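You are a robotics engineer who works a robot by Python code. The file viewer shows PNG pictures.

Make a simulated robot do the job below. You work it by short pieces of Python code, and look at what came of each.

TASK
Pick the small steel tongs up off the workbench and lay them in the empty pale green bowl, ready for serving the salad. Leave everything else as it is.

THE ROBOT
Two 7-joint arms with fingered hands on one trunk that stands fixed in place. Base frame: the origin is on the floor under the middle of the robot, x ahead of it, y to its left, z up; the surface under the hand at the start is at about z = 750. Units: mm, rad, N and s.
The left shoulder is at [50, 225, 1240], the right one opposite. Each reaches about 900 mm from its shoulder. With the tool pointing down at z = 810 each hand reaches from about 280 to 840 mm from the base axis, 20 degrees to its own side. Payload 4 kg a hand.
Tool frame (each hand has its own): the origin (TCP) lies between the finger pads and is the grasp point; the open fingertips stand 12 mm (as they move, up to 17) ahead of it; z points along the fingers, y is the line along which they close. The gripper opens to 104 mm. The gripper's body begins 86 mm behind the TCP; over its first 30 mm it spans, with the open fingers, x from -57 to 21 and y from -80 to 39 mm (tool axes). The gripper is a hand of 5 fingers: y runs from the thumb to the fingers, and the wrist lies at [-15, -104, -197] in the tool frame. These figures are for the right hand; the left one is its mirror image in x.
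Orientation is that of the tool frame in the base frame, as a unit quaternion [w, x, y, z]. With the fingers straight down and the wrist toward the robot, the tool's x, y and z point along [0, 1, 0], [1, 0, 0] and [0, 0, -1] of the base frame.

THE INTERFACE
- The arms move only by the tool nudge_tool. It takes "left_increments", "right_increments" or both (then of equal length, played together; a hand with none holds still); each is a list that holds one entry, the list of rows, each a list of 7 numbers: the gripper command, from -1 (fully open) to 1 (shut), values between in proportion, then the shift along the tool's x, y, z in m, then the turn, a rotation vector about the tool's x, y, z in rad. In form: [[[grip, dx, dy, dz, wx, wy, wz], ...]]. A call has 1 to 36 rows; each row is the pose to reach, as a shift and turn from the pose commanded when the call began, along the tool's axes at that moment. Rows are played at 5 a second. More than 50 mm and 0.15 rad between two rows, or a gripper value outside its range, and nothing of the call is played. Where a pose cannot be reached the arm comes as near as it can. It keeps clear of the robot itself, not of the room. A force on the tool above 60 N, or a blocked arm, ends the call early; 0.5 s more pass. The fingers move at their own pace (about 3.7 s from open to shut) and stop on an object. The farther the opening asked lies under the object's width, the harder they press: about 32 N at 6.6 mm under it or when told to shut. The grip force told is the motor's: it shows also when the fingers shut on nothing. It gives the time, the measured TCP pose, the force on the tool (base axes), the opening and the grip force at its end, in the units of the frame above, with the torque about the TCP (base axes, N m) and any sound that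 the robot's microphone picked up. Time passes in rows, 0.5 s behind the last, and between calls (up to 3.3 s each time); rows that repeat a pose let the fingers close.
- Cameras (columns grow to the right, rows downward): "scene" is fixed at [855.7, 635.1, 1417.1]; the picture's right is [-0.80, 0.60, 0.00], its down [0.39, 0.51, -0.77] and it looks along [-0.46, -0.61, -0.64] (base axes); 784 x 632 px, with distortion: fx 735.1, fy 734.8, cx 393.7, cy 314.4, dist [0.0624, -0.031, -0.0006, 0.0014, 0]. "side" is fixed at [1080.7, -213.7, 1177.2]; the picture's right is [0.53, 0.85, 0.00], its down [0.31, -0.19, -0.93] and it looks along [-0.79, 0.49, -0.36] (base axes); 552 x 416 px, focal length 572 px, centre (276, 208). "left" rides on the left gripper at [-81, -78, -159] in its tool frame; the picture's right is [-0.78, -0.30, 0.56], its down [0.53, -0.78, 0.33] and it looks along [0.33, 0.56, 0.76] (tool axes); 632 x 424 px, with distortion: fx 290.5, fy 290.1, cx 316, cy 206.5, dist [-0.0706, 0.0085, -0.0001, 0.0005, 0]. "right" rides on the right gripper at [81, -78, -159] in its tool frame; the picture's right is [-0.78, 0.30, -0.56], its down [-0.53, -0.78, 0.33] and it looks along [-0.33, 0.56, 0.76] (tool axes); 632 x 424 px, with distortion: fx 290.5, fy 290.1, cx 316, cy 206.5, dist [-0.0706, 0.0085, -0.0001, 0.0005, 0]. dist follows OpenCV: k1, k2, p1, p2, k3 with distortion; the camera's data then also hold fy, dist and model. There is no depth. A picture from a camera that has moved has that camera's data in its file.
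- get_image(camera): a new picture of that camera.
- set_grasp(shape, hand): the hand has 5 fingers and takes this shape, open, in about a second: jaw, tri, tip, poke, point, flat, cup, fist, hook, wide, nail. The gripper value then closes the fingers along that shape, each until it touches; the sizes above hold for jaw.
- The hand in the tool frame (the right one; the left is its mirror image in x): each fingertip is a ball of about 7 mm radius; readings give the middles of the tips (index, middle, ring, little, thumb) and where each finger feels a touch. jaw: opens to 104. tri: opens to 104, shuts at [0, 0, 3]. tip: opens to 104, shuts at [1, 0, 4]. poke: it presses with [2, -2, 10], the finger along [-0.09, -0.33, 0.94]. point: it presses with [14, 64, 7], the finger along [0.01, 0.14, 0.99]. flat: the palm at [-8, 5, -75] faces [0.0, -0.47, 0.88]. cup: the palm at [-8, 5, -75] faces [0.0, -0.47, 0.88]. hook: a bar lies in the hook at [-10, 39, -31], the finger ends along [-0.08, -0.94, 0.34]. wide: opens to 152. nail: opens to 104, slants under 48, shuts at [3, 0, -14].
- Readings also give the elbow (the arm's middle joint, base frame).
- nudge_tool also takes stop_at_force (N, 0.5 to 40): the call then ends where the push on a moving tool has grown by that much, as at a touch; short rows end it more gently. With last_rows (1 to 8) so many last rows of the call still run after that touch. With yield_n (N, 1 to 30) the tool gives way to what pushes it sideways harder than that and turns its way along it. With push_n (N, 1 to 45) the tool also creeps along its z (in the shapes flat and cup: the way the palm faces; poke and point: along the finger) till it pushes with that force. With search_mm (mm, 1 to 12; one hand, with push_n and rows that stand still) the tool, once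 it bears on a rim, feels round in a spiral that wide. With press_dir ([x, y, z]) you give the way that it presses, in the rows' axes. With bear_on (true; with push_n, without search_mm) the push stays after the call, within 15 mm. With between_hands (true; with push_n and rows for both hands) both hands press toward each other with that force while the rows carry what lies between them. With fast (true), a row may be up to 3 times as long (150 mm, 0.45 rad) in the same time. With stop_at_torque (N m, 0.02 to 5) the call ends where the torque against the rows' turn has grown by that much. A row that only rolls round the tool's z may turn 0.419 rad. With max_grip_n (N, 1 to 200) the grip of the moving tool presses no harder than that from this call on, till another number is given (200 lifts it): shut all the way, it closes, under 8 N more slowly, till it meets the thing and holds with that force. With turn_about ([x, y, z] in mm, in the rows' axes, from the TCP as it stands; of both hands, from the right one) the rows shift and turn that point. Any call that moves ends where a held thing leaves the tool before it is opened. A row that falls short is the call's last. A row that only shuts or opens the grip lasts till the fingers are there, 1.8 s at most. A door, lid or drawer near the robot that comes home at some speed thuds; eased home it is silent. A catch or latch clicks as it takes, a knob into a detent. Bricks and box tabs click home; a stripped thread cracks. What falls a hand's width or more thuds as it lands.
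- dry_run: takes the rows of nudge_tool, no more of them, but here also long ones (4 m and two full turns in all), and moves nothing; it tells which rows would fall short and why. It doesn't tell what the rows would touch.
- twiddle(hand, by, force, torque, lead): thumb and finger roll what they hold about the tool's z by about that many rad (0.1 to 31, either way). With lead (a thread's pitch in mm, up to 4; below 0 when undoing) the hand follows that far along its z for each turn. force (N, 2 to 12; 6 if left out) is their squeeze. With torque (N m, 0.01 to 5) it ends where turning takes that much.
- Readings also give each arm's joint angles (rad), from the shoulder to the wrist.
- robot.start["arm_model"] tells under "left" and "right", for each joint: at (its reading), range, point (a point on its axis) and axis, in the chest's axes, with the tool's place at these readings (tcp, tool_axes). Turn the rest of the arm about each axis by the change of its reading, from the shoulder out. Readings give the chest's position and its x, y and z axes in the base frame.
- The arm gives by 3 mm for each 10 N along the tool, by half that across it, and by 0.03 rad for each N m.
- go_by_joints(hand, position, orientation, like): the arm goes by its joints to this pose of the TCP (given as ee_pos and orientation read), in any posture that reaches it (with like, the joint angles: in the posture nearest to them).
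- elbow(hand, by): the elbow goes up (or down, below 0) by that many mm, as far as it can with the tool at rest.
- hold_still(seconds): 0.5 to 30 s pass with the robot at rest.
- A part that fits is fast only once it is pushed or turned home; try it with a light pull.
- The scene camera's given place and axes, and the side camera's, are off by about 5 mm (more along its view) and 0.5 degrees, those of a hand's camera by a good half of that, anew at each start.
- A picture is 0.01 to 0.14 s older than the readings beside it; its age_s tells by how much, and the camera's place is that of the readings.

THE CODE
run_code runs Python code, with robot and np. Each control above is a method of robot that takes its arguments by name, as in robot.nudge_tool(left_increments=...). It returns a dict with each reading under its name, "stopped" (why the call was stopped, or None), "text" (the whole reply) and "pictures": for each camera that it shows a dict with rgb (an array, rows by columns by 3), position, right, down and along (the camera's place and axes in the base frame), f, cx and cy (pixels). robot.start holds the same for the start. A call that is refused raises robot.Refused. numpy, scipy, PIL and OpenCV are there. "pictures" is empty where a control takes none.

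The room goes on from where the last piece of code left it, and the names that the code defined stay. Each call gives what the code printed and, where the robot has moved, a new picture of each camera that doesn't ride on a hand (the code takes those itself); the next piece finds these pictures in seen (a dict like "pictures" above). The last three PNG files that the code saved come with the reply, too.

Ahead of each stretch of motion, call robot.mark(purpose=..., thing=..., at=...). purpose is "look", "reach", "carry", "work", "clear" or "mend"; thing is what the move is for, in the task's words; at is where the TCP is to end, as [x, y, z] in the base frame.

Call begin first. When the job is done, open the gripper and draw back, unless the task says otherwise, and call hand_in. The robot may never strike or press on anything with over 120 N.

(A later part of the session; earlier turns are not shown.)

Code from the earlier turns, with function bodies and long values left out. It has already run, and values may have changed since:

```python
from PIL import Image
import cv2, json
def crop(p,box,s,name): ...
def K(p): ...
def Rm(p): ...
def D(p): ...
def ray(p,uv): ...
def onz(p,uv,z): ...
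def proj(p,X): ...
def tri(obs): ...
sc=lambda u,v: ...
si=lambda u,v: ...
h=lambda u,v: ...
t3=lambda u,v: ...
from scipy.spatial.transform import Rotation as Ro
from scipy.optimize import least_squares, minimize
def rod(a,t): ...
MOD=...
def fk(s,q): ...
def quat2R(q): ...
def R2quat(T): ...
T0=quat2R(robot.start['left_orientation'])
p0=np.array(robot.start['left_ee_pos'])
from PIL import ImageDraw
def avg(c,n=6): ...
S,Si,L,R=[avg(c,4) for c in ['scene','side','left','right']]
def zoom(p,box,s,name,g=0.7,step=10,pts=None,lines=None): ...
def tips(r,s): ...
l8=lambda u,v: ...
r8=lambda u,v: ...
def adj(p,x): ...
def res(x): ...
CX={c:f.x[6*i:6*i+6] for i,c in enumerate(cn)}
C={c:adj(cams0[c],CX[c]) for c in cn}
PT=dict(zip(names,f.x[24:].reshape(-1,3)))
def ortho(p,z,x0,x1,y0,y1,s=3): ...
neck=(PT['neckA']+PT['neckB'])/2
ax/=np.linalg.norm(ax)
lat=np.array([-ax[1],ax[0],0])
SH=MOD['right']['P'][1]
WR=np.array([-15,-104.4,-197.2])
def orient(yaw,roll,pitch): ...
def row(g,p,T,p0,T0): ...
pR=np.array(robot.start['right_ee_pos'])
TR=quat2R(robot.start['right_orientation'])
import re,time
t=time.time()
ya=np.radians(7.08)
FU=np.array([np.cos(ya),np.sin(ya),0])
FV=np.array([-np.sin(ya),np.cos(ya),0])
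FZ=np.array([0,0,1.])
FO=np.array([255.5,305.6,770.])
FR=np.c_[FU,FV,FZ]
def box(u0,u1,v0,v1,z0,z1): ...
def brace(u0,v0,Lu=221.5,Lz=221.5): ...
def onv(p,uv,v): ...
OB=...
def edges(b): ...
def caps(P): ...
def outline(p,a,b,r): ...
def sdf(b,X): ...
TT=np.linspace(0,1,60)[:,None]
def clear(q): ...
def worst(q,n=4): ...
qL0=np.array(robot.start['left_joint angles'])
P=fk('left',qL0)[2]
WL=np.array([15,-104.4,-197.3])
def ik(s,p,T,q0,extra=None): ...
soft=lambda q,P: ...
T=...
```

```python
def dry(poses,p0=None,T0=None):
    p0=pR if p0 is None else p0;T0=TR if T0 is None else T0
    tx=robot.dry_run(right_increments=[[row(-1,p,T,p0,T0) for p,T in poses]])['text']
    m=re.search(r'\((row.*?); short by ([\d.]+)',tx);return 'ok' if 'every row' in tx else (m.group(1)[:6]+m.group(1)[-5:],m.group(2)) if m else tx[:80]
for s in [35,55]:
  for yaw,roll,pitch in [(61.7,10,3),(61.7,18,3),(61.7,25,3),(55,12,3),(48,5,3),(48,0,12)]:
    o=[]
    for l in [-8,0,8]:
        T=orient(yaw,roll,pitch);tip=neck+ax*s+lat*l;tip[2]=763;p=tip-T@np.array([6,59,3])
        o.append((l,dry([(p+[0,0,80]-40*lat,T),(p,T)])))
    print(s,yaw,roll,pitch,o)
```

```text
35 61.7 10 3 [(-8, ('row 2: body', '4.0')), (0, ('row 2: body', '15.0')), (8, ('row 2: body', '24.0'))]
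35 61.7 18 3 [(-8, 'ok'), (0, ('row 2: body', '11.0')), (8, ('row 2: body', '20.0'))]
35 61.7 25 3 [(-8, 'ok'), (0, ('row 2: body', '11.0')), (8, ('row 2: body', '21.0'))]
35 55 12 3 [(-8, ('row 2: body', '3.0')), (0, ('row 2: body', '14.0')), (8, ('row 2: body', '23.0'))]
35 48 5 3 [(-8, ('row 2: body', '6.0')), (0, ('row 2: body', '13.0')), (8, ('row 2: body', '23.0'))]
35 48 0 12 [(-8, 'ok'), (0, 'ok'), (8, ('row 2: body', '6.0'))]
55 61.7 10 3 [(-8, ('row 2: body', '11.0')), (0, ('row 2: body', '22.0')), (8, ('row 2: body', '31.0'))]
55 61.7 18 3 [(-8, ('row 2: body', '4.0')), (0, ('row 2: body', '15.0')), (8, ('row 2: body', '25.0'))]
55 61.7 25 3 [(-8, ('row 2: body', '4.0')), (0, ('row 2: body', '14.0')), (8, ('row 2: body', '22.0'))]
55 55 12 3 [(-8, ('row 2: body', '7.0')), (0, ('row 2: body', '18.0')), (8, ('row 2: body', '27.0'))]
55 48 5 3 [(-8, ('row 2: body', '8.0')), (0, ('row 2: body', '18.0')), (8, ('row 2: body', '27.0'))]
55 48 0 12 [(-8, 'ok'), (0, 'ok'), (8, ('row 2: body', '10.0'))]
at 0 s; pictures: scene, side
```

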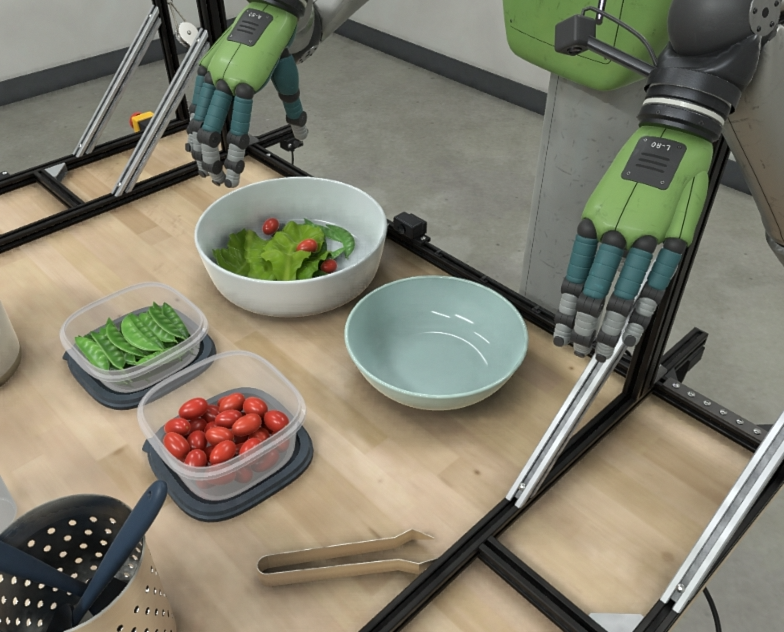

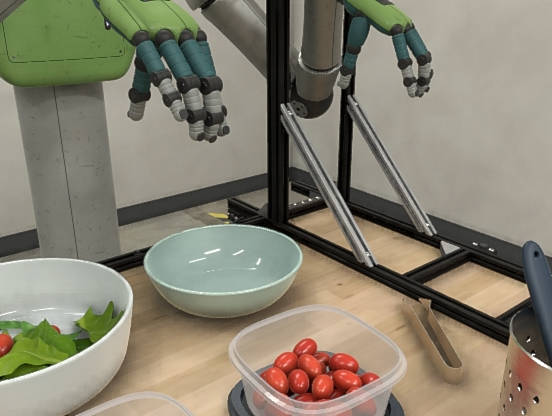

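```python
for s in [25,45]:
  for yaw,roll,pitch in [(61.7,15,2),(61.7,22,2),(61.7,22,4),(54,12,3)]:
    o=[]
    for l in [-3,1,5]:
        T=orient(yaw,roll,pitch);tip=neck+ax*s+lat*l;tip[2]=764;p=tip-T@np.array([6,83,-14])
        o.append((l,dry([(p+[0,0,80]-40*lat,T),(p,T)])))
    print('wide',s,yaw,roll,pitch,o,'thumb',p+T@np.array([0,-84,-15]))
for s in [25,45]:
  for yaw,roll,pitch in [(52,0,10),(52,0,15),(55,5,20)]:
    o=[]
    for l in [0,5,10]:
        T=orient(yaw,roll,pitch);tip=neck+ax*s+lat*l;tip[2]=761;p=tip-T@np.array([14,63,0])
        o.append((l,dry([(p+[0,0,80]-40*lat,T),(p,T)])))
    print('point',s,yaw,roll,pitch,o)
for xy in [(610,245),(595,235),(580,225),(570,210)]:
    o=[]
    for yaw,roll,pitch in [(62,10,5),(62,18,10),(80,20,8)]:
        T=orient(yaw,roll,pitch);p=np.array([*xy,765.]);o.append(dry([(p+[0,0,80]-40*lat,T),(p,T)]))
    print('pinch',xy,o)
for p in [(420,116,900),(720,200,900)]:
    print(robot.dry_run(left_increments=[[row(-1,np.array(p),T0,p0,T0)]])['text'])
```

```text
wide 25 61.7 15 2 [(-3, 'ok'), (1, 'ok'), (5, 'ok')] thumb [555.4 154.  760.9]
wide 25 61.7 22 2 [(-3, 'ok'), (1, 'ok'), (5, 'ok')] thumb [555.7 153.9 761.8]
wide 25 61.7 22 4 [(-3, 'ok'), (1, 'ok'), (5, 'ok')] thumb [557.7 153.1 756.4]
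wide 25 54 12 3 [(-3, 'ok'), (1, 'ok'), (5, 'ok')] thumb [536.3 165.  757.7]
wide 45 61.7 15 2 [(-3, 'ok'), (1, 'ok'), (5, ('row 2: body', '4.0'))] thumb [573.  144.6 760.9]
wide 45 61.7 22 2 [(-3, 'ok'), (1, 'ok'), (5, 'ok')] thumb [573.3 144.4 761.8]
wide 45 61.7 22 4 [(-3, 'ok'), (1, 'ok'), (5, 'ok')] thumb [575.3 143.6 756.4]
wide 45 54 12 3 [(-3, 'ok'), (1, 'ok'), (5, 'ok')] thumb [553.9 155.5 757.7]
point 25 52 0 10 [(0, 'ok'), (5, ('row 2: body', '4.0')), (10, ('row 2: body', '10.0'))]
point 25 52 0 15 [(0, 'ok'), (5, 'ok'), (10, ('row 2: body', '4.0'))]
point 25 55 5 20 [(0, 'ok'), (5, 'ok'), (10, ('row 2: body', '4.0'))]
point 45 52 0 10 [(0, ('row 2: body', '4.0')), (5, ('row 2: body', '10.0')), (10, ('row 2: body', '15.0'))]
point 45 52 0 15 [(0, 'ok'), (5, ('row 2: body', '6.0')), (10, ('row 2: body', '11.0'))]
point 45 55 5 20 [(0, 'ok'), (5, ('row 2: body', '4.0')), (10, ('row 2:tched', '8.0'))]
pinch (610, 245) [('row 2: body', '11.0'), 'ok', 'ok']
pinch (595, 235) ['ok', 'ok', 'ok']
pinch (580, 225) ['ok', 'ok', 'ok']
pinch (570, 210) ['ok', 'ok', 'ok']
every row is in reach
left fingertips at the last pose, as now bent (base frame): [[476.0, 130.0, 896.0], [471.0, 146.0, 895.0], [466.0, 163.0, 899.0], [458.0, 176.0, 918.0], [364.0, 95.0, 897.0]]
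every row is in reach
left fingertips at the last pose, as now bent (base frame): [[776.0, 215.0, 896.0], [771.0, 231.0, 895.0], [766.0, 247.0, 899.0], [758.0, 260.0, 918.0], [664.0, 180.0, 897.0]]
at 0 s; pictures: scene, side
```

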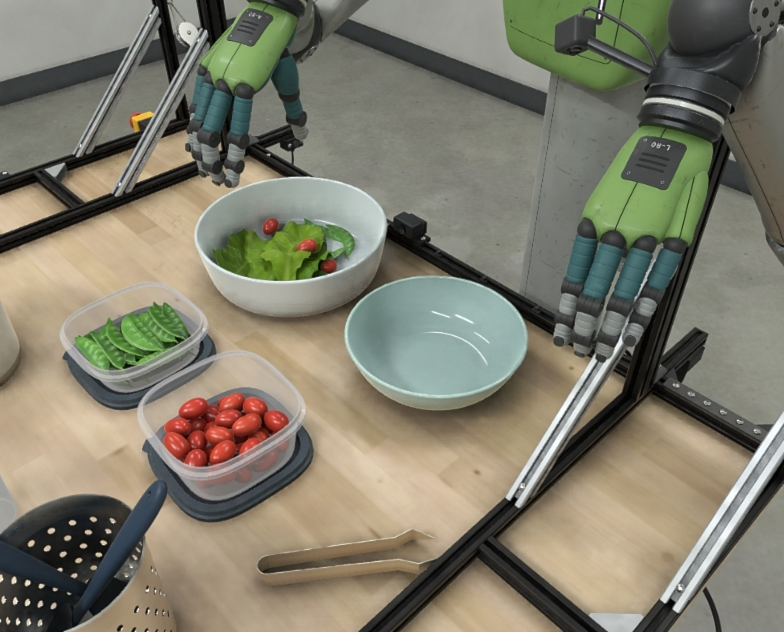

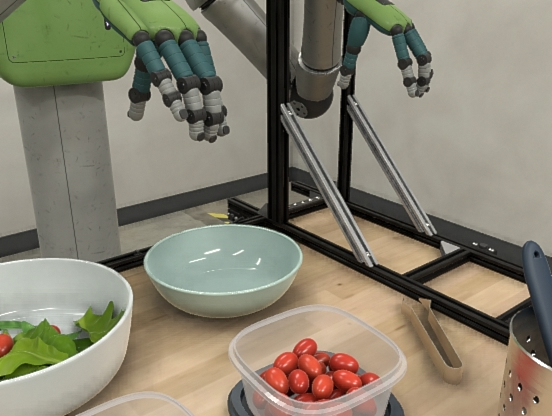

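```python
T=orient(61.7,15,2);tip=neck+ax*28;tip[2]=763;p=tip-T@np.array([6,83,-14])
robot.mark(purpose='reach',thing='the small steel tongs',at=[float(x) for x in p.round()])
r=robot.set_grasp(shape='wide',hand='right');print(r['text'])
WT=np.array(r['right_fingertips'])
def cam(c):
    p=avg(c,2)
    if c in('scene','side'):return adj(p,CX['S' if c=='scene' else 'Si'])
    if c=='left':return adj(p,CX['L'])
    M=Rm(p).T@Rm(R);return adj(p,np.r_[M@CX['R'][:3],M@CX['R'][3:]])
zoom(cam('side'),(80,0,280,170),6,'a.png',pts=tips(r,'right'))
zoom(cam('scene'),(140,0,350,210),5,'b.png',pts=tips(r,'right'))
zoom(cam('right'),(230,110,480,424),4,'c.png',pts=tips(r,'right'))
```

```text
clock: 0.9
left_ee_pos: [436.0, 361.4, 1041.7]
left_orientation: [0.0, 0.572, 0.82, 0.0]
left_contact_force: [0.4, -0.5, 0.1]
left_moment: [-0.03, -0.01, 0.01]
left_grip_width: 103.6
left_grip_force: 0.1
left_shape: jaw
left_fingertips: [[-5.9, 58.2, 2.7], [11.4, 59.3, 4.5], [27.7, 60.2, 0.4], [43.3, 56.6, -18.7], [-0.9, -59.5, 2.1]]
left_joint angles: [0.297, 0.642, 0.15, 2.335, 0.496, -2.011, 0.562]
left_elbow: [152.8, 436.8, 978.6]
right_ee_pos: [541.9, -0.0, 1052.5]
right_orientation: [0.0, 0.571, 0.821, 0.0]
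right_contact_force: [-0.1, -0.3, 0.4]
right_moment: [-0.01, 0.0, -0.02]
right_grip_width: 150.3
right_grip_force: 0.0
right_shape: wide
right_fingertips: [[6.3, 82.2, -13.1], [-10.9, 81.7, -12.1], [-27.7, 82.3, -16.2], [-45.1, 75.2, -35.5], [-1.2, -83.4, -15.1]]
right_joint angles: [0.965, 0.241, -0.808, 1.873, 0.572, -1.752, 0.656]
right_elbow: [340.4, -294.1, 1058.4]
chest position: [0.2, 0.8, 1238.6]
chest axes: [[1.0, 0.0, 0.0], [0.0, 1.0, 0.0], [0.0, 0.0, 1.0]]
at 1 s; pictures: scene, side, a.png, b.png, c.png
```

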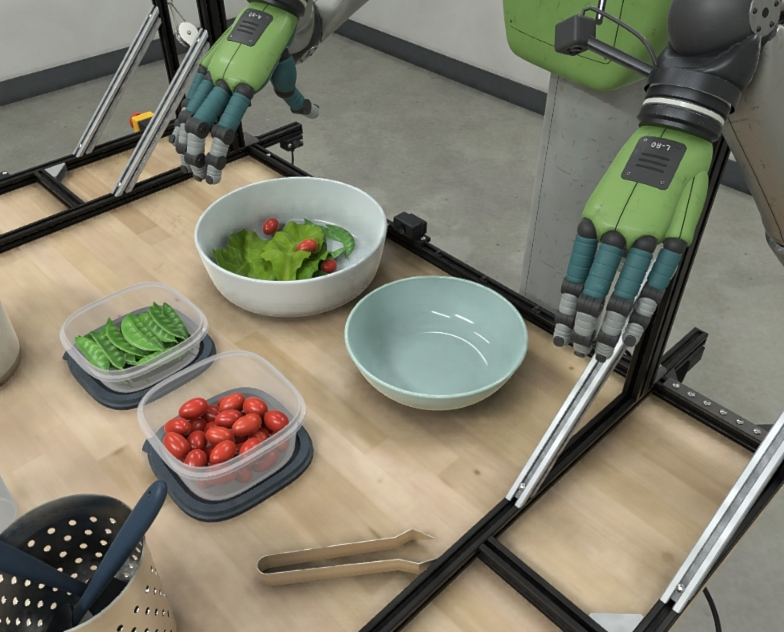

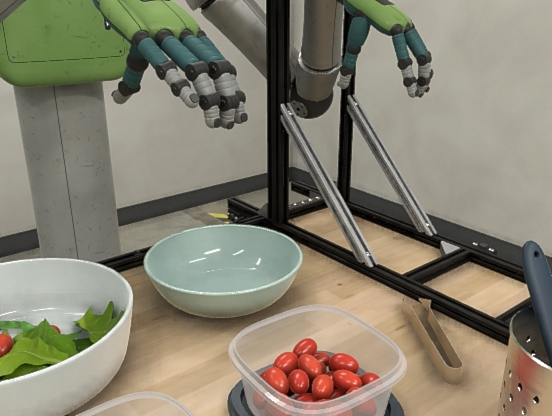

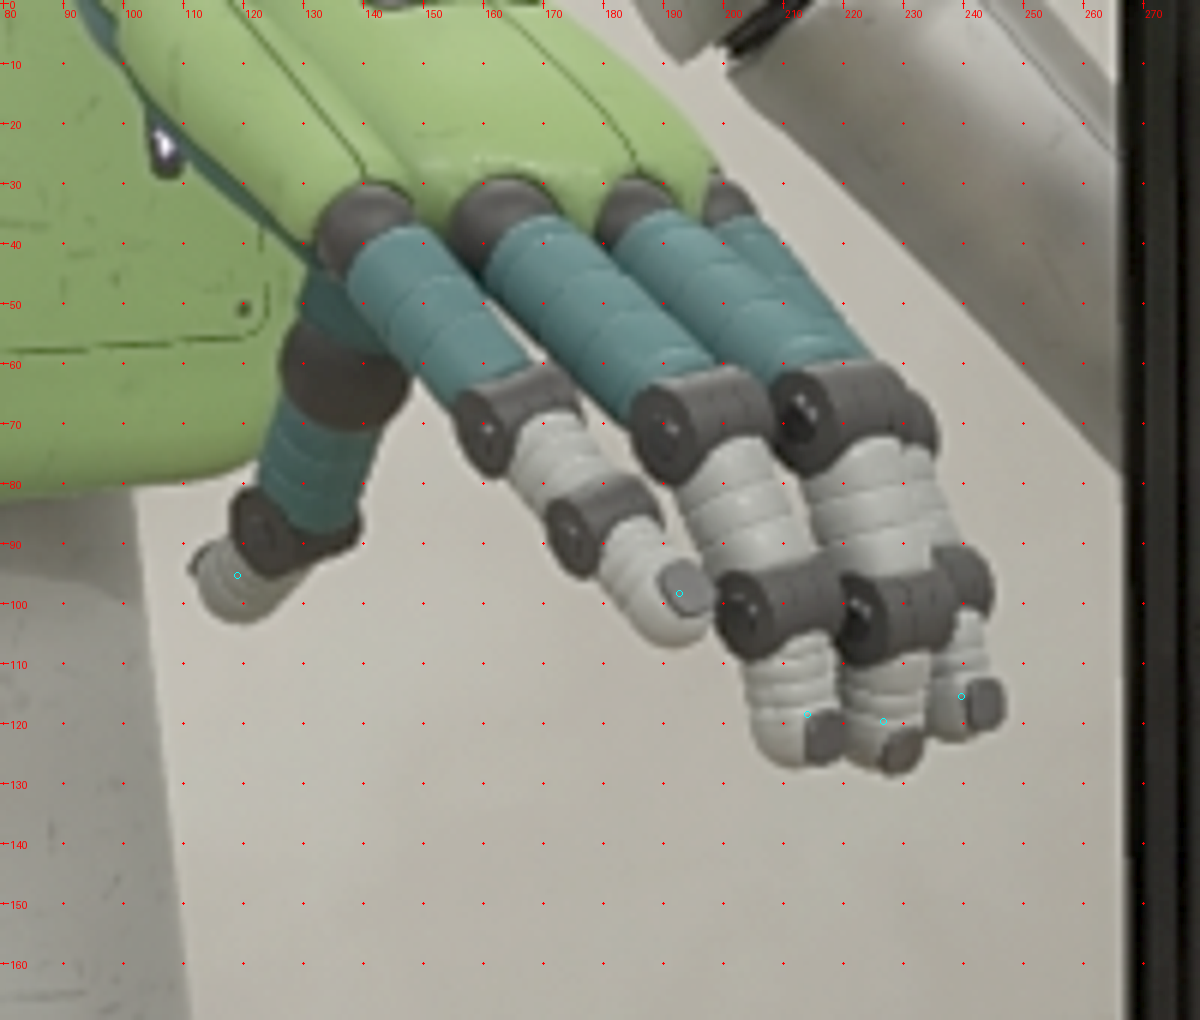

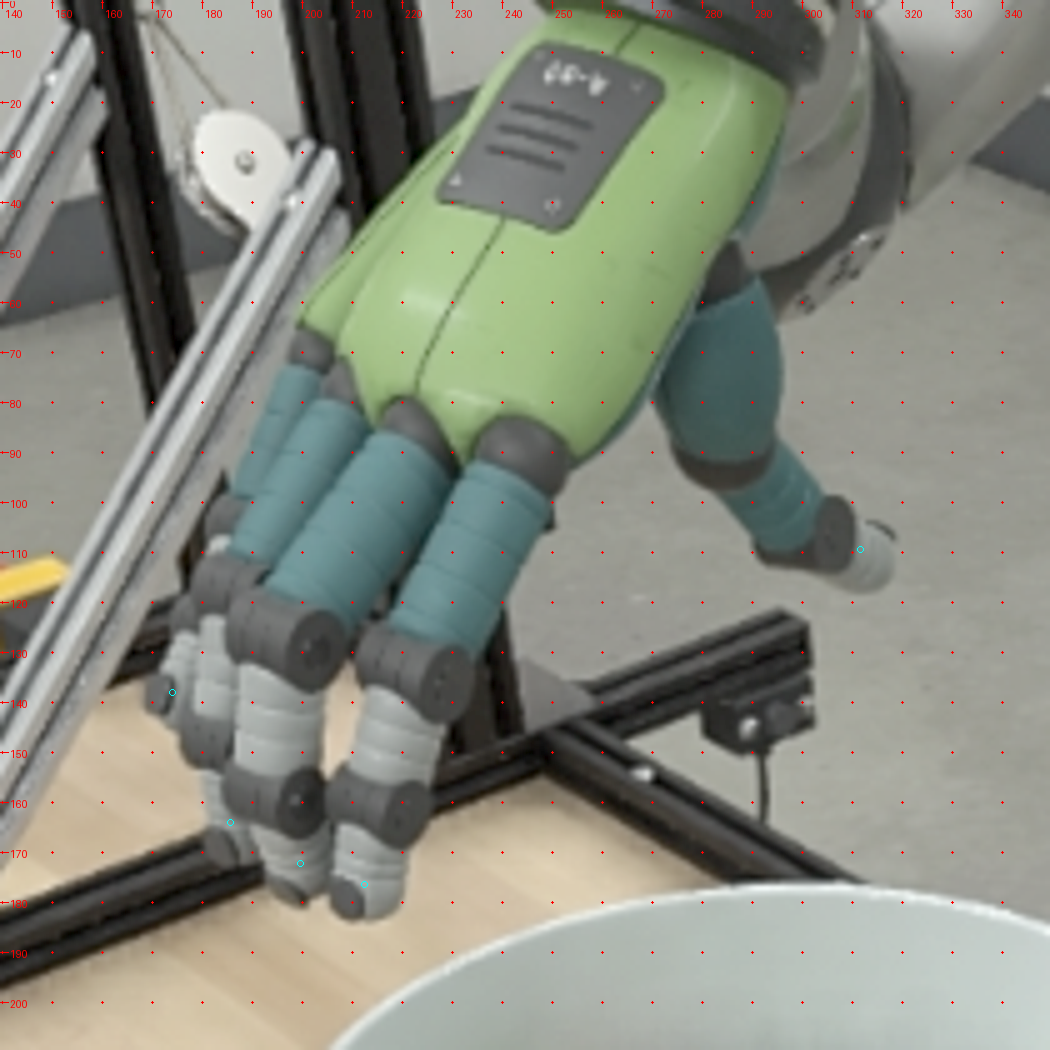

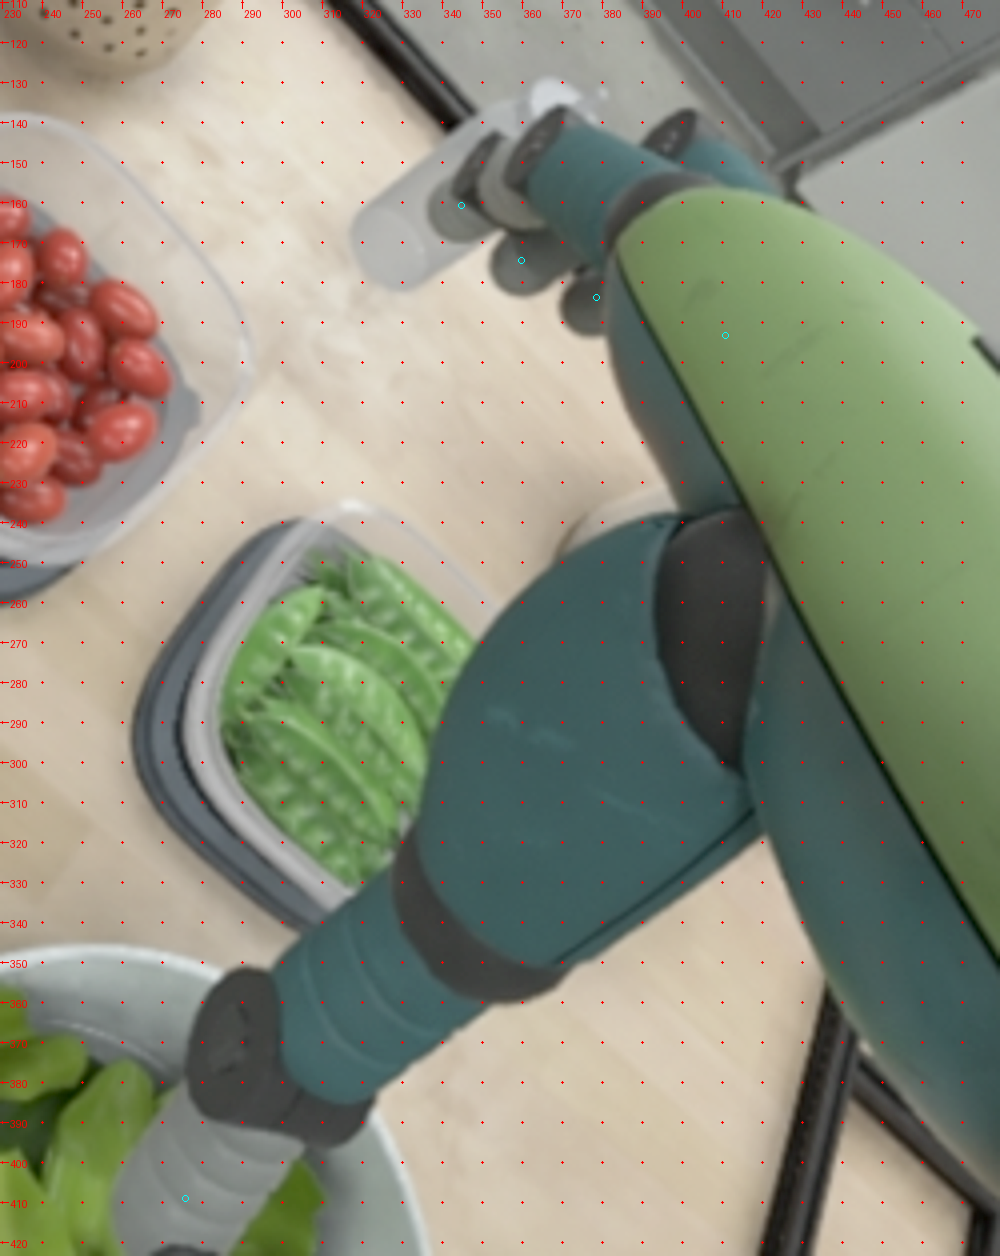

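```python
cur=dict(p=pR.copy(),T=TR.copy())
ss=lambda t:t*t*(3-2*t)
def slerp(A,B,t): return A@Ro.from_rotvec(Ro.from_matrix(A.T@B).as_rotvec()*t).as_matrix()
def tc(X): X=np.atleast_2d(X);return np.c_[(X-neck)@ax,(X-neck)@lat,X[:,2]-750]
def play(path,check=True,**kw):
    rows=[row(g,p,T,cur['p'],cur['T']) for g,p,T in path]
    if check:
        tx=robot.dry_run(right_increments=[rows])['text']
        if 'every row' not in tx: print('NOT PLAYED',tx);return None
    r=robot.nudge_tool(right_increments=[rows],**kw)
    if r['stopped']: cur.update(p=np.array(r['right_ee_pos']),T=quat2R(r['right_orientation']))
    else: cur.update(p=path[-1][1].copy(),T=path[-1][2].copy())
    print('stopped',r['stopped']);print('\n'.join(l for l in r['text'].split('\n') if not l.startswith(('left_','chest'))))
    print('aim',path[-1][1],'tips s,l,h\n',tc(tips(r,'right')));return r
T1=orient(61.7,14,2);tip=neck+ax*27;tip[2]=763;p1=tip-T1@WT[0]
print(p1,tc(WT@T1.T+p1),[dry([(p1+[0,0,80]-40*lat,T1),(p1+l*lat,T1)]) for l in(3,6,9)])
ph=p1+[0,0,30];c1=ph+[-5,-10,130];path=[]
for t in ss(np.arange(1,21)/20):
    path.append((-1,(1-t)**2*pR+2*t*(1-t)*c1+t*t*ph,slerp(TR,T1,1-(1-t)**1.6)))
def boxd(X):
    q=np.abs(X[:,:2]-[668,90])-[27,29];dxy=np.linalg.norm(np.maximum(q,0),axis=1)-52;return np.hypot(np.maximum(dxy,0),np.maximum(X[:,2]-830,0))
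def bowld(X): return np.hypot(np.maximum(np.linalg.norm(X[:,:2]-[399,118],axis=1)-117,0),np.maximum(X[:,2]-813,0))
HP=np.vstack([WT,[[0,-65,-30],[0,-45,-60],[-20,-45,-90],[-57,-40,-100],[81,-78,-140]]])
print('box',min(boxd(HP@T.T+p).min() for g,p,T in path+[(0,p1,T1)]),'bowl',min(bowld(HP@T.T+p).min() for g,p,T in path+[(0,p1,T1)]))
robot.mark(purpose='reach',thing='the small steel tongs',at=[float(x) for x in p1.round()])
r=play(path)
def look(r,c0):
    global V
    V={c:cam(c) for c in['scene','side','right','left']};tp=tips(r,'right');ims=[]
    for c,w,s in[('scene',110,5),('side',70,8),('right',110,5),('left',70,8)]:
        u,v=proj(V[c],c0)[0].astype(int);zoom(V[c],(u-w,v-int(w*.8),u+w,v+int(w*.8)),s,f'z_{c}.png',g=1,pts=np.vstack([tp,*[PT[k] for k in['bend','kneeA','kneeB','neckA','neckB','tipA']]]))
if r: look(r,neck+ax*50)
```

```text
[597.8 222.4 749. ] [[  27.     0.    13. ]
 [  43.9   -0.5   16.2]
 [  59.2   -0.    24.2]
 [  71.5   -7.8   46.9]
 [  35.1 -165.6   11.1]] ['ok', 'ok', ('row 2: body', '6.0')]
box 30.09262287460218 bowl 40.381184250810776
stopped None
clock: 5.2
right_ee_pos: [596.3, 222.6, 780.3]
right_orientation: [0.12, 0.244, 0.962, -0.013]
right_contact_force: [0.1, 0.8, 0.3]
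right_moment: [-0.01, 0.0, -0.02]
right_grip_width: 151.3
right_grip_force: 0.0
right_shape: wide
right_fingertips: [[5.6, 82.0, -14.7], [-11.0, 82.8, -13.5], [-27.7, 83.8, -16.2], [-45.5, 78.3, -38.0], [0.8, -82.6, -15.1]]
right_joint angles: [1.023, -0.244, -1.511, 0.726, 0.798, -0.623, 0.03]
right_elbow: [337.3, -120.3, 1068.3]
right joints allow a turn about the tool's z of: [0.524, -0.175]
aim [597.8 222.4 779. ] tips s,l,h
 [[  26.5   -0.7   46. ]
 [  43.     0.    48.8]
 [  58.5    0.8   55.4]
 [  70.6   -5.5   80.6]
 [  31.2 -165.2   42. ]]
at 5 s; pictures: scene, side, z_side.png, z_right.png, z_left.png
```

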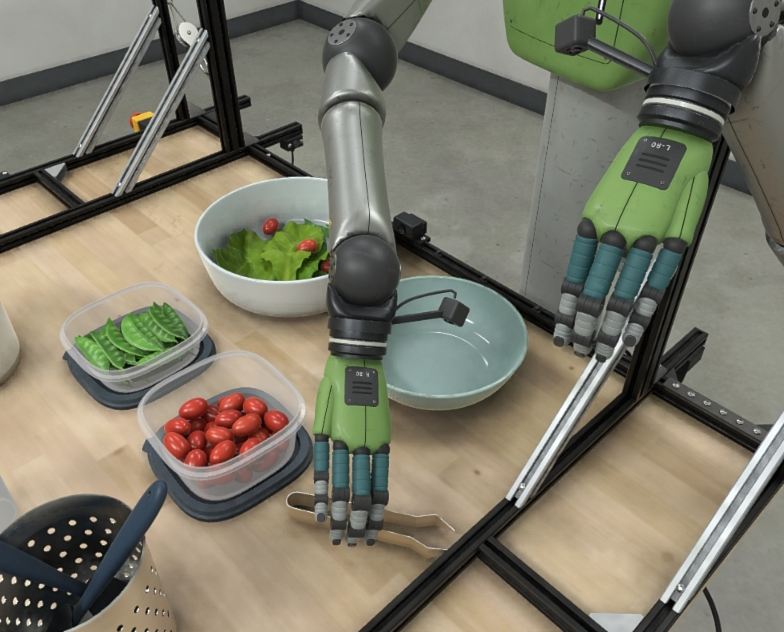

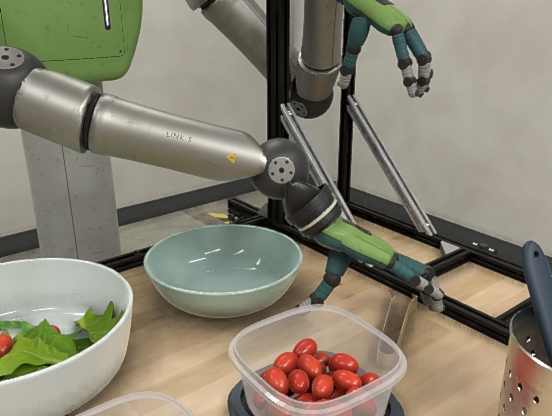

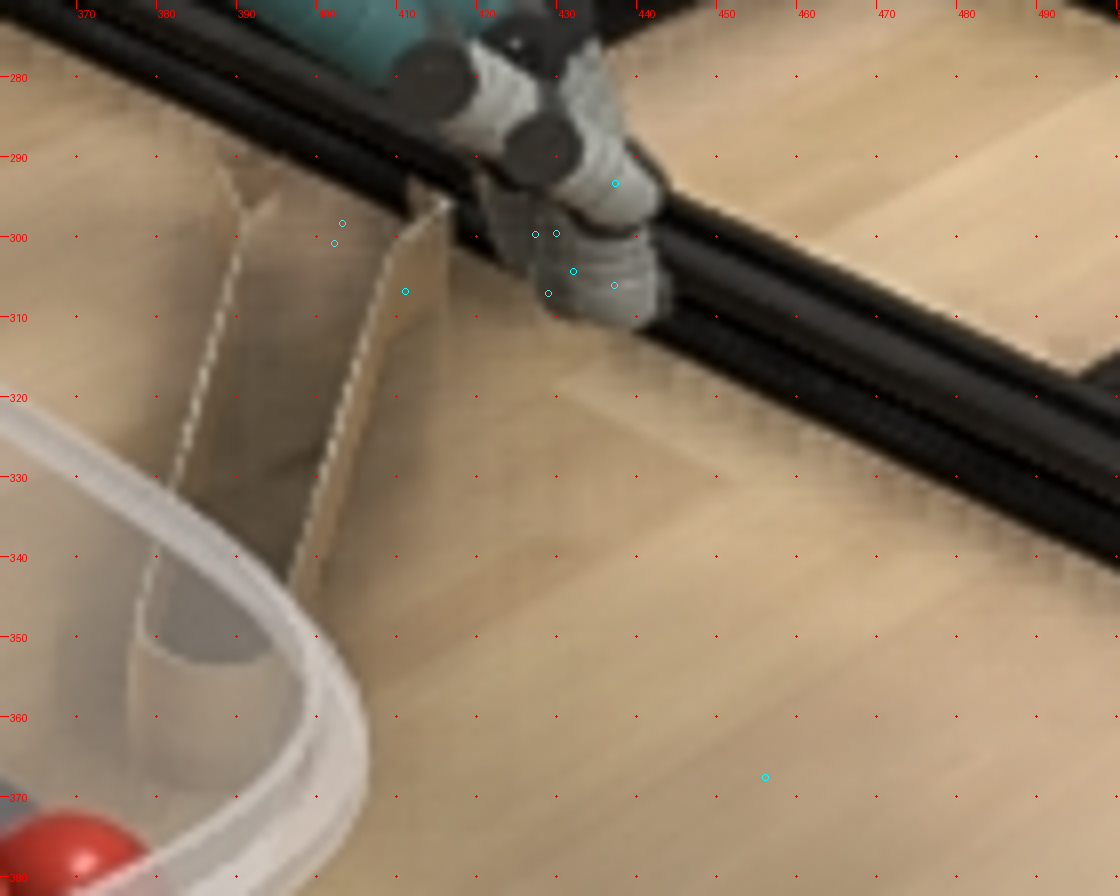

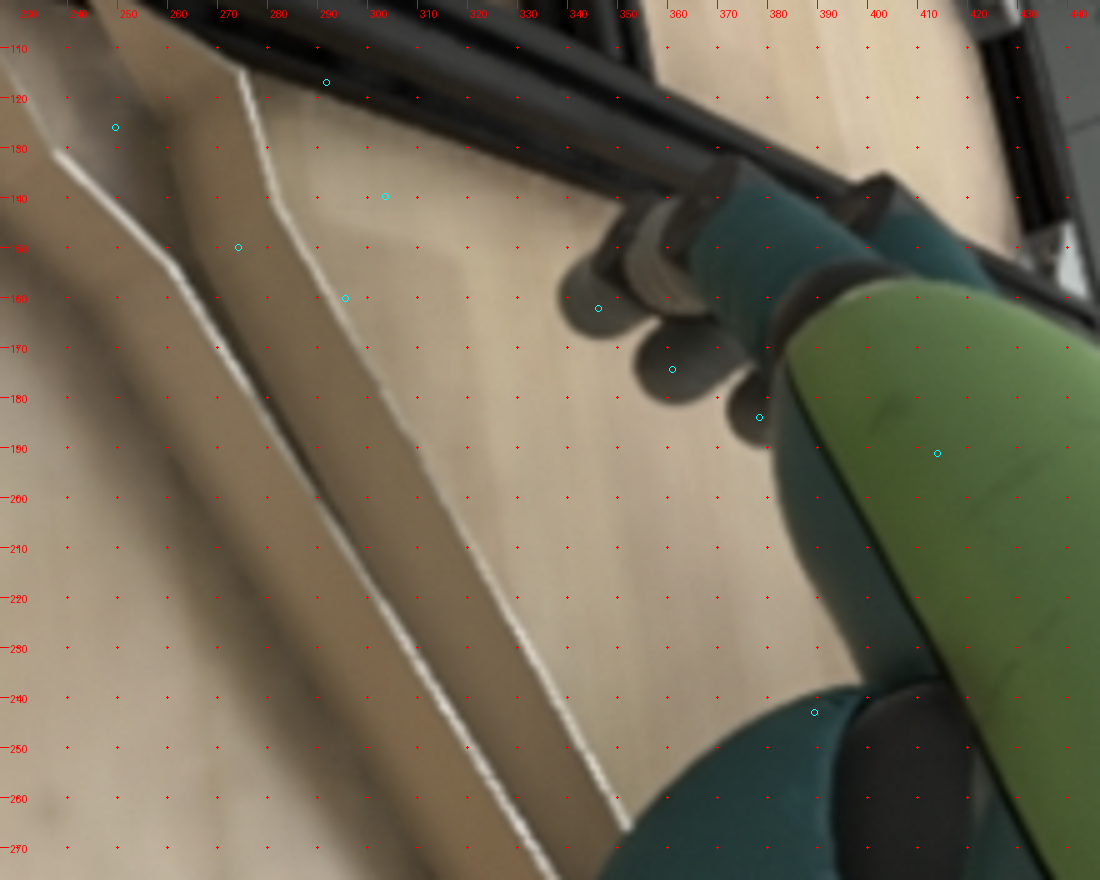

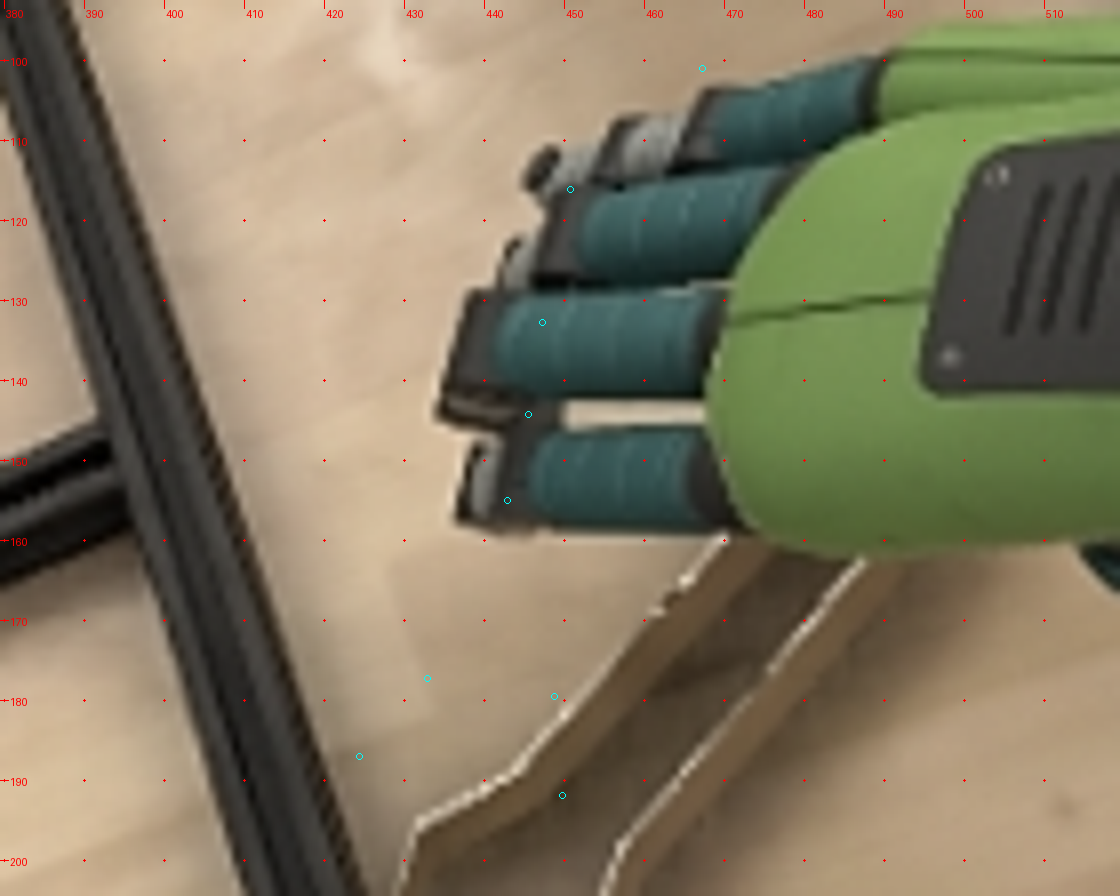

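```python
V2={c:cam(c) for c in['scene','side','right','left']}
for c in V2: print(c,(np.abs(cv2.GaussianBlur(V2[c]['rgb'].astype(float)-V[c]['rgb'],(3,3),0)).max(2)>25).sum())
V=V2
zoom(V['scene'],(275,470,475,580),7,'a.png',g=1)
zoom(V['right'],(190,60,440,380),4,'b.png',g=1)
zoom(V['left'],(410,140,510,240),9,'c.png',g=1)
```

```text
scene 0
side 0
right 0
left 0
at 5 s; pictures: a.png, b.png, c.png
```

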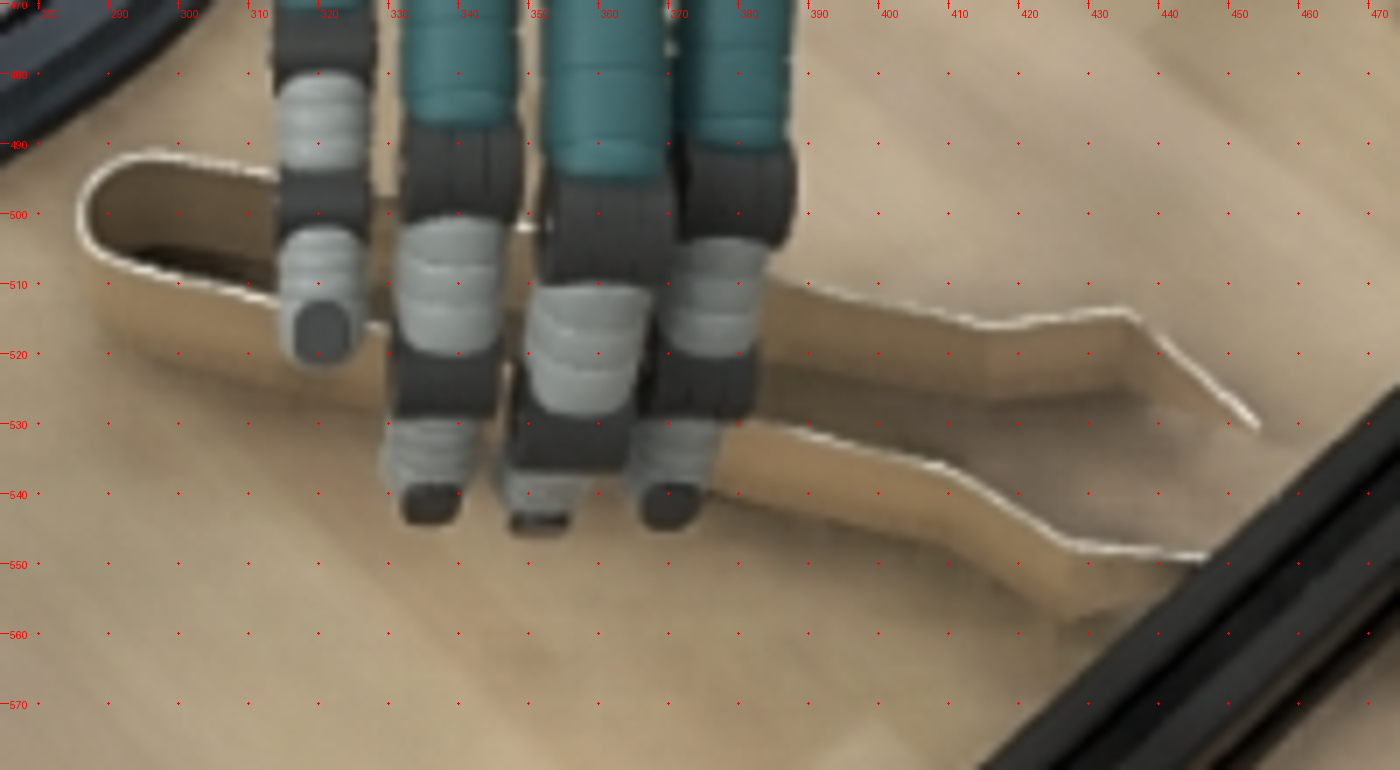

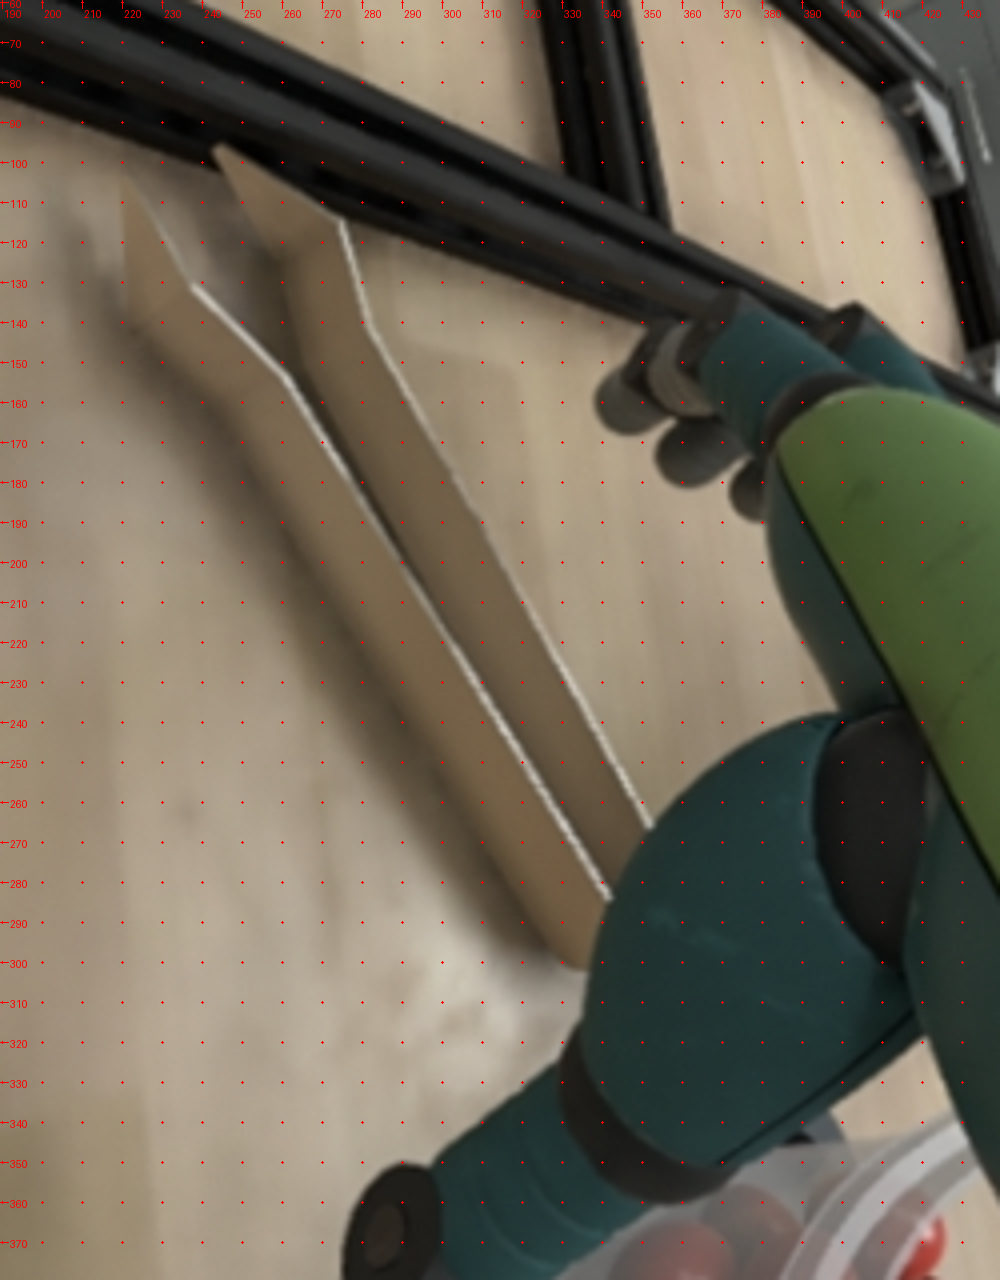

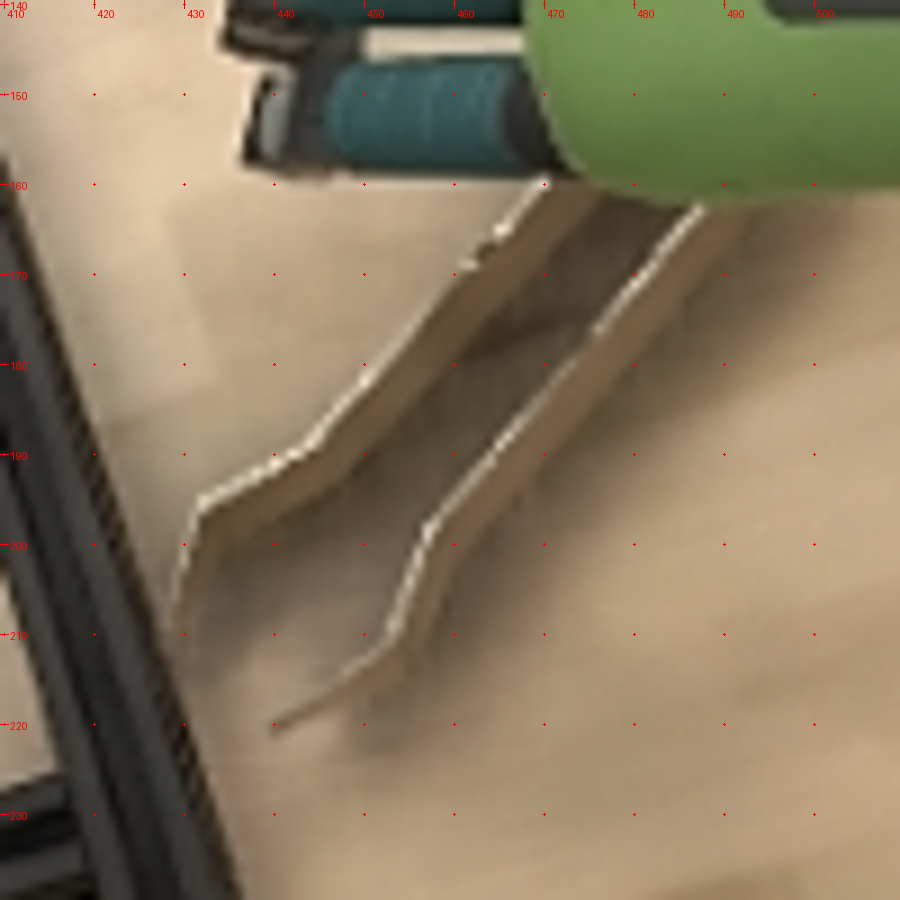

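```python
f2={'bend':dict(scene=(286,499.5),side=(387,353.3)),
'kneeA':dict(scene=(435.5,514.3),side=(388,293),right=(237.8,131),left=(453,210.5)),
'kneeB':dict(scene=(426.5,547),side=(416.3,295.8),right=(275,114.5),left=(431.8,195.5)),
'neckA':dict(scene=(416.5,516),side=(390.7,298.5),right=(260.7,153),left=(457.5,198)),
'neckB':dict(scene=(410,536.3),side=(410,300.7),right=(282.3,141.5),left=(444.3,188.8)),
'tipA':dict(scene=(454.3,530.7),right=(220.3,102),left=(439.5,221))}
del f2['kneeA']['side']
for n in f2:
    PT[n],e=tri([(V[c],uv) for c,uv in f2[n].items()]);print(n,PT[n],e)
    if 'right' in f2[n]:print('    ',tri([(V[c],f2[n][c]) for c in['scene','right']]))
print('legs',onz(V['right'],(341.5,283.5),769.5),onz(V['right'],(352,266),769.5))
print('bottom kneeA',tri([(V['scene'],(435,525.5)),(V['right'],(221,141))]))
neck=(PT['neckA']+PT['neckB'])/2;ax=PT['bend']-neck;ax[2]=0;print(np.linalg.norm(ax));ax/=np.linalg.norm(ax)
lat=np.array([-ax[1],ax[0],0]);YAW=np.degrees(np.arctan2(lat[1],lat[0]));print(neck,100*ax,YAW)
print(tc(np.array([PT[n] for n in f2])));print(tc(tips(r,'right')))
print('box to bend',boxd(np.array([neck+ax*127-lat*l for l in(0,10,20,30)]))-11)
for s in [35,50]:
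  for roll,pitch in [(0,5),(5,10),(5,15)]:
    o=[]
    for l in [0,-10,-20,-30,-40]:
        T=orient(YAW,roll,pitch);p=neck+ax*s+lat*l;p[2]=768
        o.append((l,dry([(p,T)],cur['p'],cur['T'])))
    print('pinch',s,roll,pitch,o)
for s in [25,40]:
  for a,z,pitch in [(82,-14,2),(72,-5,3),(59,3,4)]:
    o=[]
    for l in [20,25,30]:
        T=orient(YAW,4,pitch);tip=neck+ax*s+lat*l;tip[2]=765;p=tip-T@np.array([6,a,z])
        o.append((l,dry([(p,T)],cur['p'],cur['T'])))
    th=p+T@np.array([0,-a,z]);print('behind',s,a,o,th,boxd(th[None]),bowld(th[None]))
```

```text
bend [663.4 198.3 772.7] [0.2 0.2]
kneeA [547.9 305.1 769.8] [0.4 1.1 1. ]
     (array([547.9, 305.7, 769.8]), array([0.6, 0.6]))
kneeB [579.  329.8 770. ] [1.  0.8 2.  0.5]
     (array([579.1, 330.5, 770.7]), array([1.4, 1.4]))
neckA [565.3 294.9 769.7] [0.1 1.2 1.3 0.5]
     (array([565.5, 295.7, 770.5]), array([0.3, 0.3]))
neckB [585.2 310.5 770.4] [0.6 0.4 1.1 0.9]
     (array([585.3, 310.9, 770.7]), array([0.8, 0.8]))
tipA [539.9 327.5 760.5] [1.1 1.5 0.8]
     (array([540.1, 328.1, 760.7]), array([1.2, 1.2]))
legs [643.7 209.1 769.5] [659.9 223.  769.5]
bottom kneeA (array([547.6, 306.2, 750.2]), array([0.9, 0.9]))
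136.66093881357037
[575.3 302.7 770.1] [ 64.5 -76.4   0. ] 40.16642625750897
[[136.7   0.   22.7]
 [-19.4 -19.4  19.8]
 [-18.3  20.4  20. ]
 [ -0.4 -12.6  19.7]
 [  0.4  12.6  20.4]
 [-41.8 -11.   10.5]]
[[  36.5   36.9   46. ]
 [  51.5   43.6   48.8]
 [  65.7   50.1   55.4]
 [  79.3   48.6   80.6]
 [ 101.3 -114.4   42. ]]
box to bend [23.6 17.2 10.7  4.6]
pinch 35 0 5 [(0, ('row 1: body', '33.0')), (-10, ('row 1: body', '24.0')), (-20, ('row 1: body', '13.0')), (-30, 'ok'), (-40, 'ok')]
pinch 35 5 10 [(0, ('row 1: body', '27.0')), (-10, ('row 1: body', '16.0')), (-20, 'ok'), (-30, 'ok'), (-40, 'ok')]
pinch 35 5 15 [(0, ('row 1: body', '17.0')), (-10, 'ok'), (-20, 'ok'), (-30, 'ok'), (-40, 'ok')]
pinch 50 0 5 [(0, ('row 1: body', '25.0')), (-10, ('row 1: body', '16.0')), (-20, ('row 1: body', '6.0')), (-30, 'ok'), (-40, 'ok')]
pinch 50 5 10 [(0, ('row 1: body', '20.0')), (-10, ('row 1: body', '9.0')), (-20, 'ok'), (-30, 'ok'), (-40, 'ok')]
pinch 50 5 15 [(0, ('row 1: body', '12.0')), (-10, 'ok'), (-20, 'ok'), (-30, 'ok'), (-40, 'ok')]
behind 25 82 [(20, 'ok'), (25, 'ok'), (30, 'ok')] [493.2 192.3 759.7] [113.] [3.]
behind 25 72 [(20, 'ok'), (25, 'ok'), (30, 'ok')] [508.6 205.2 757.9] [106.] [23.1]
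behind 25 59 [(20, 'ok'), (25, 'ok'), (30, ('row 1: body', '13.0'))] [528.6 222.  757.2] [100.5] [49.2]
behind 40 82 [(20, 'ok'), (25, 'ok'), (30, 'ok')] [502.9 180.9 759.7] [99.4] [4.4]
behind 40 72 [(20, 'ok'), (25, 'ok'), (30, 'ok')] [518.3 193.8 757.9] [91.7] [24.3]
behind 40 59 [(20, 'ok'), (25, 'ok'), (30, 'ok')] [538.3 210.5 757.2] [85.6] [50.2]
at 5 s; pictures: scene, side
```

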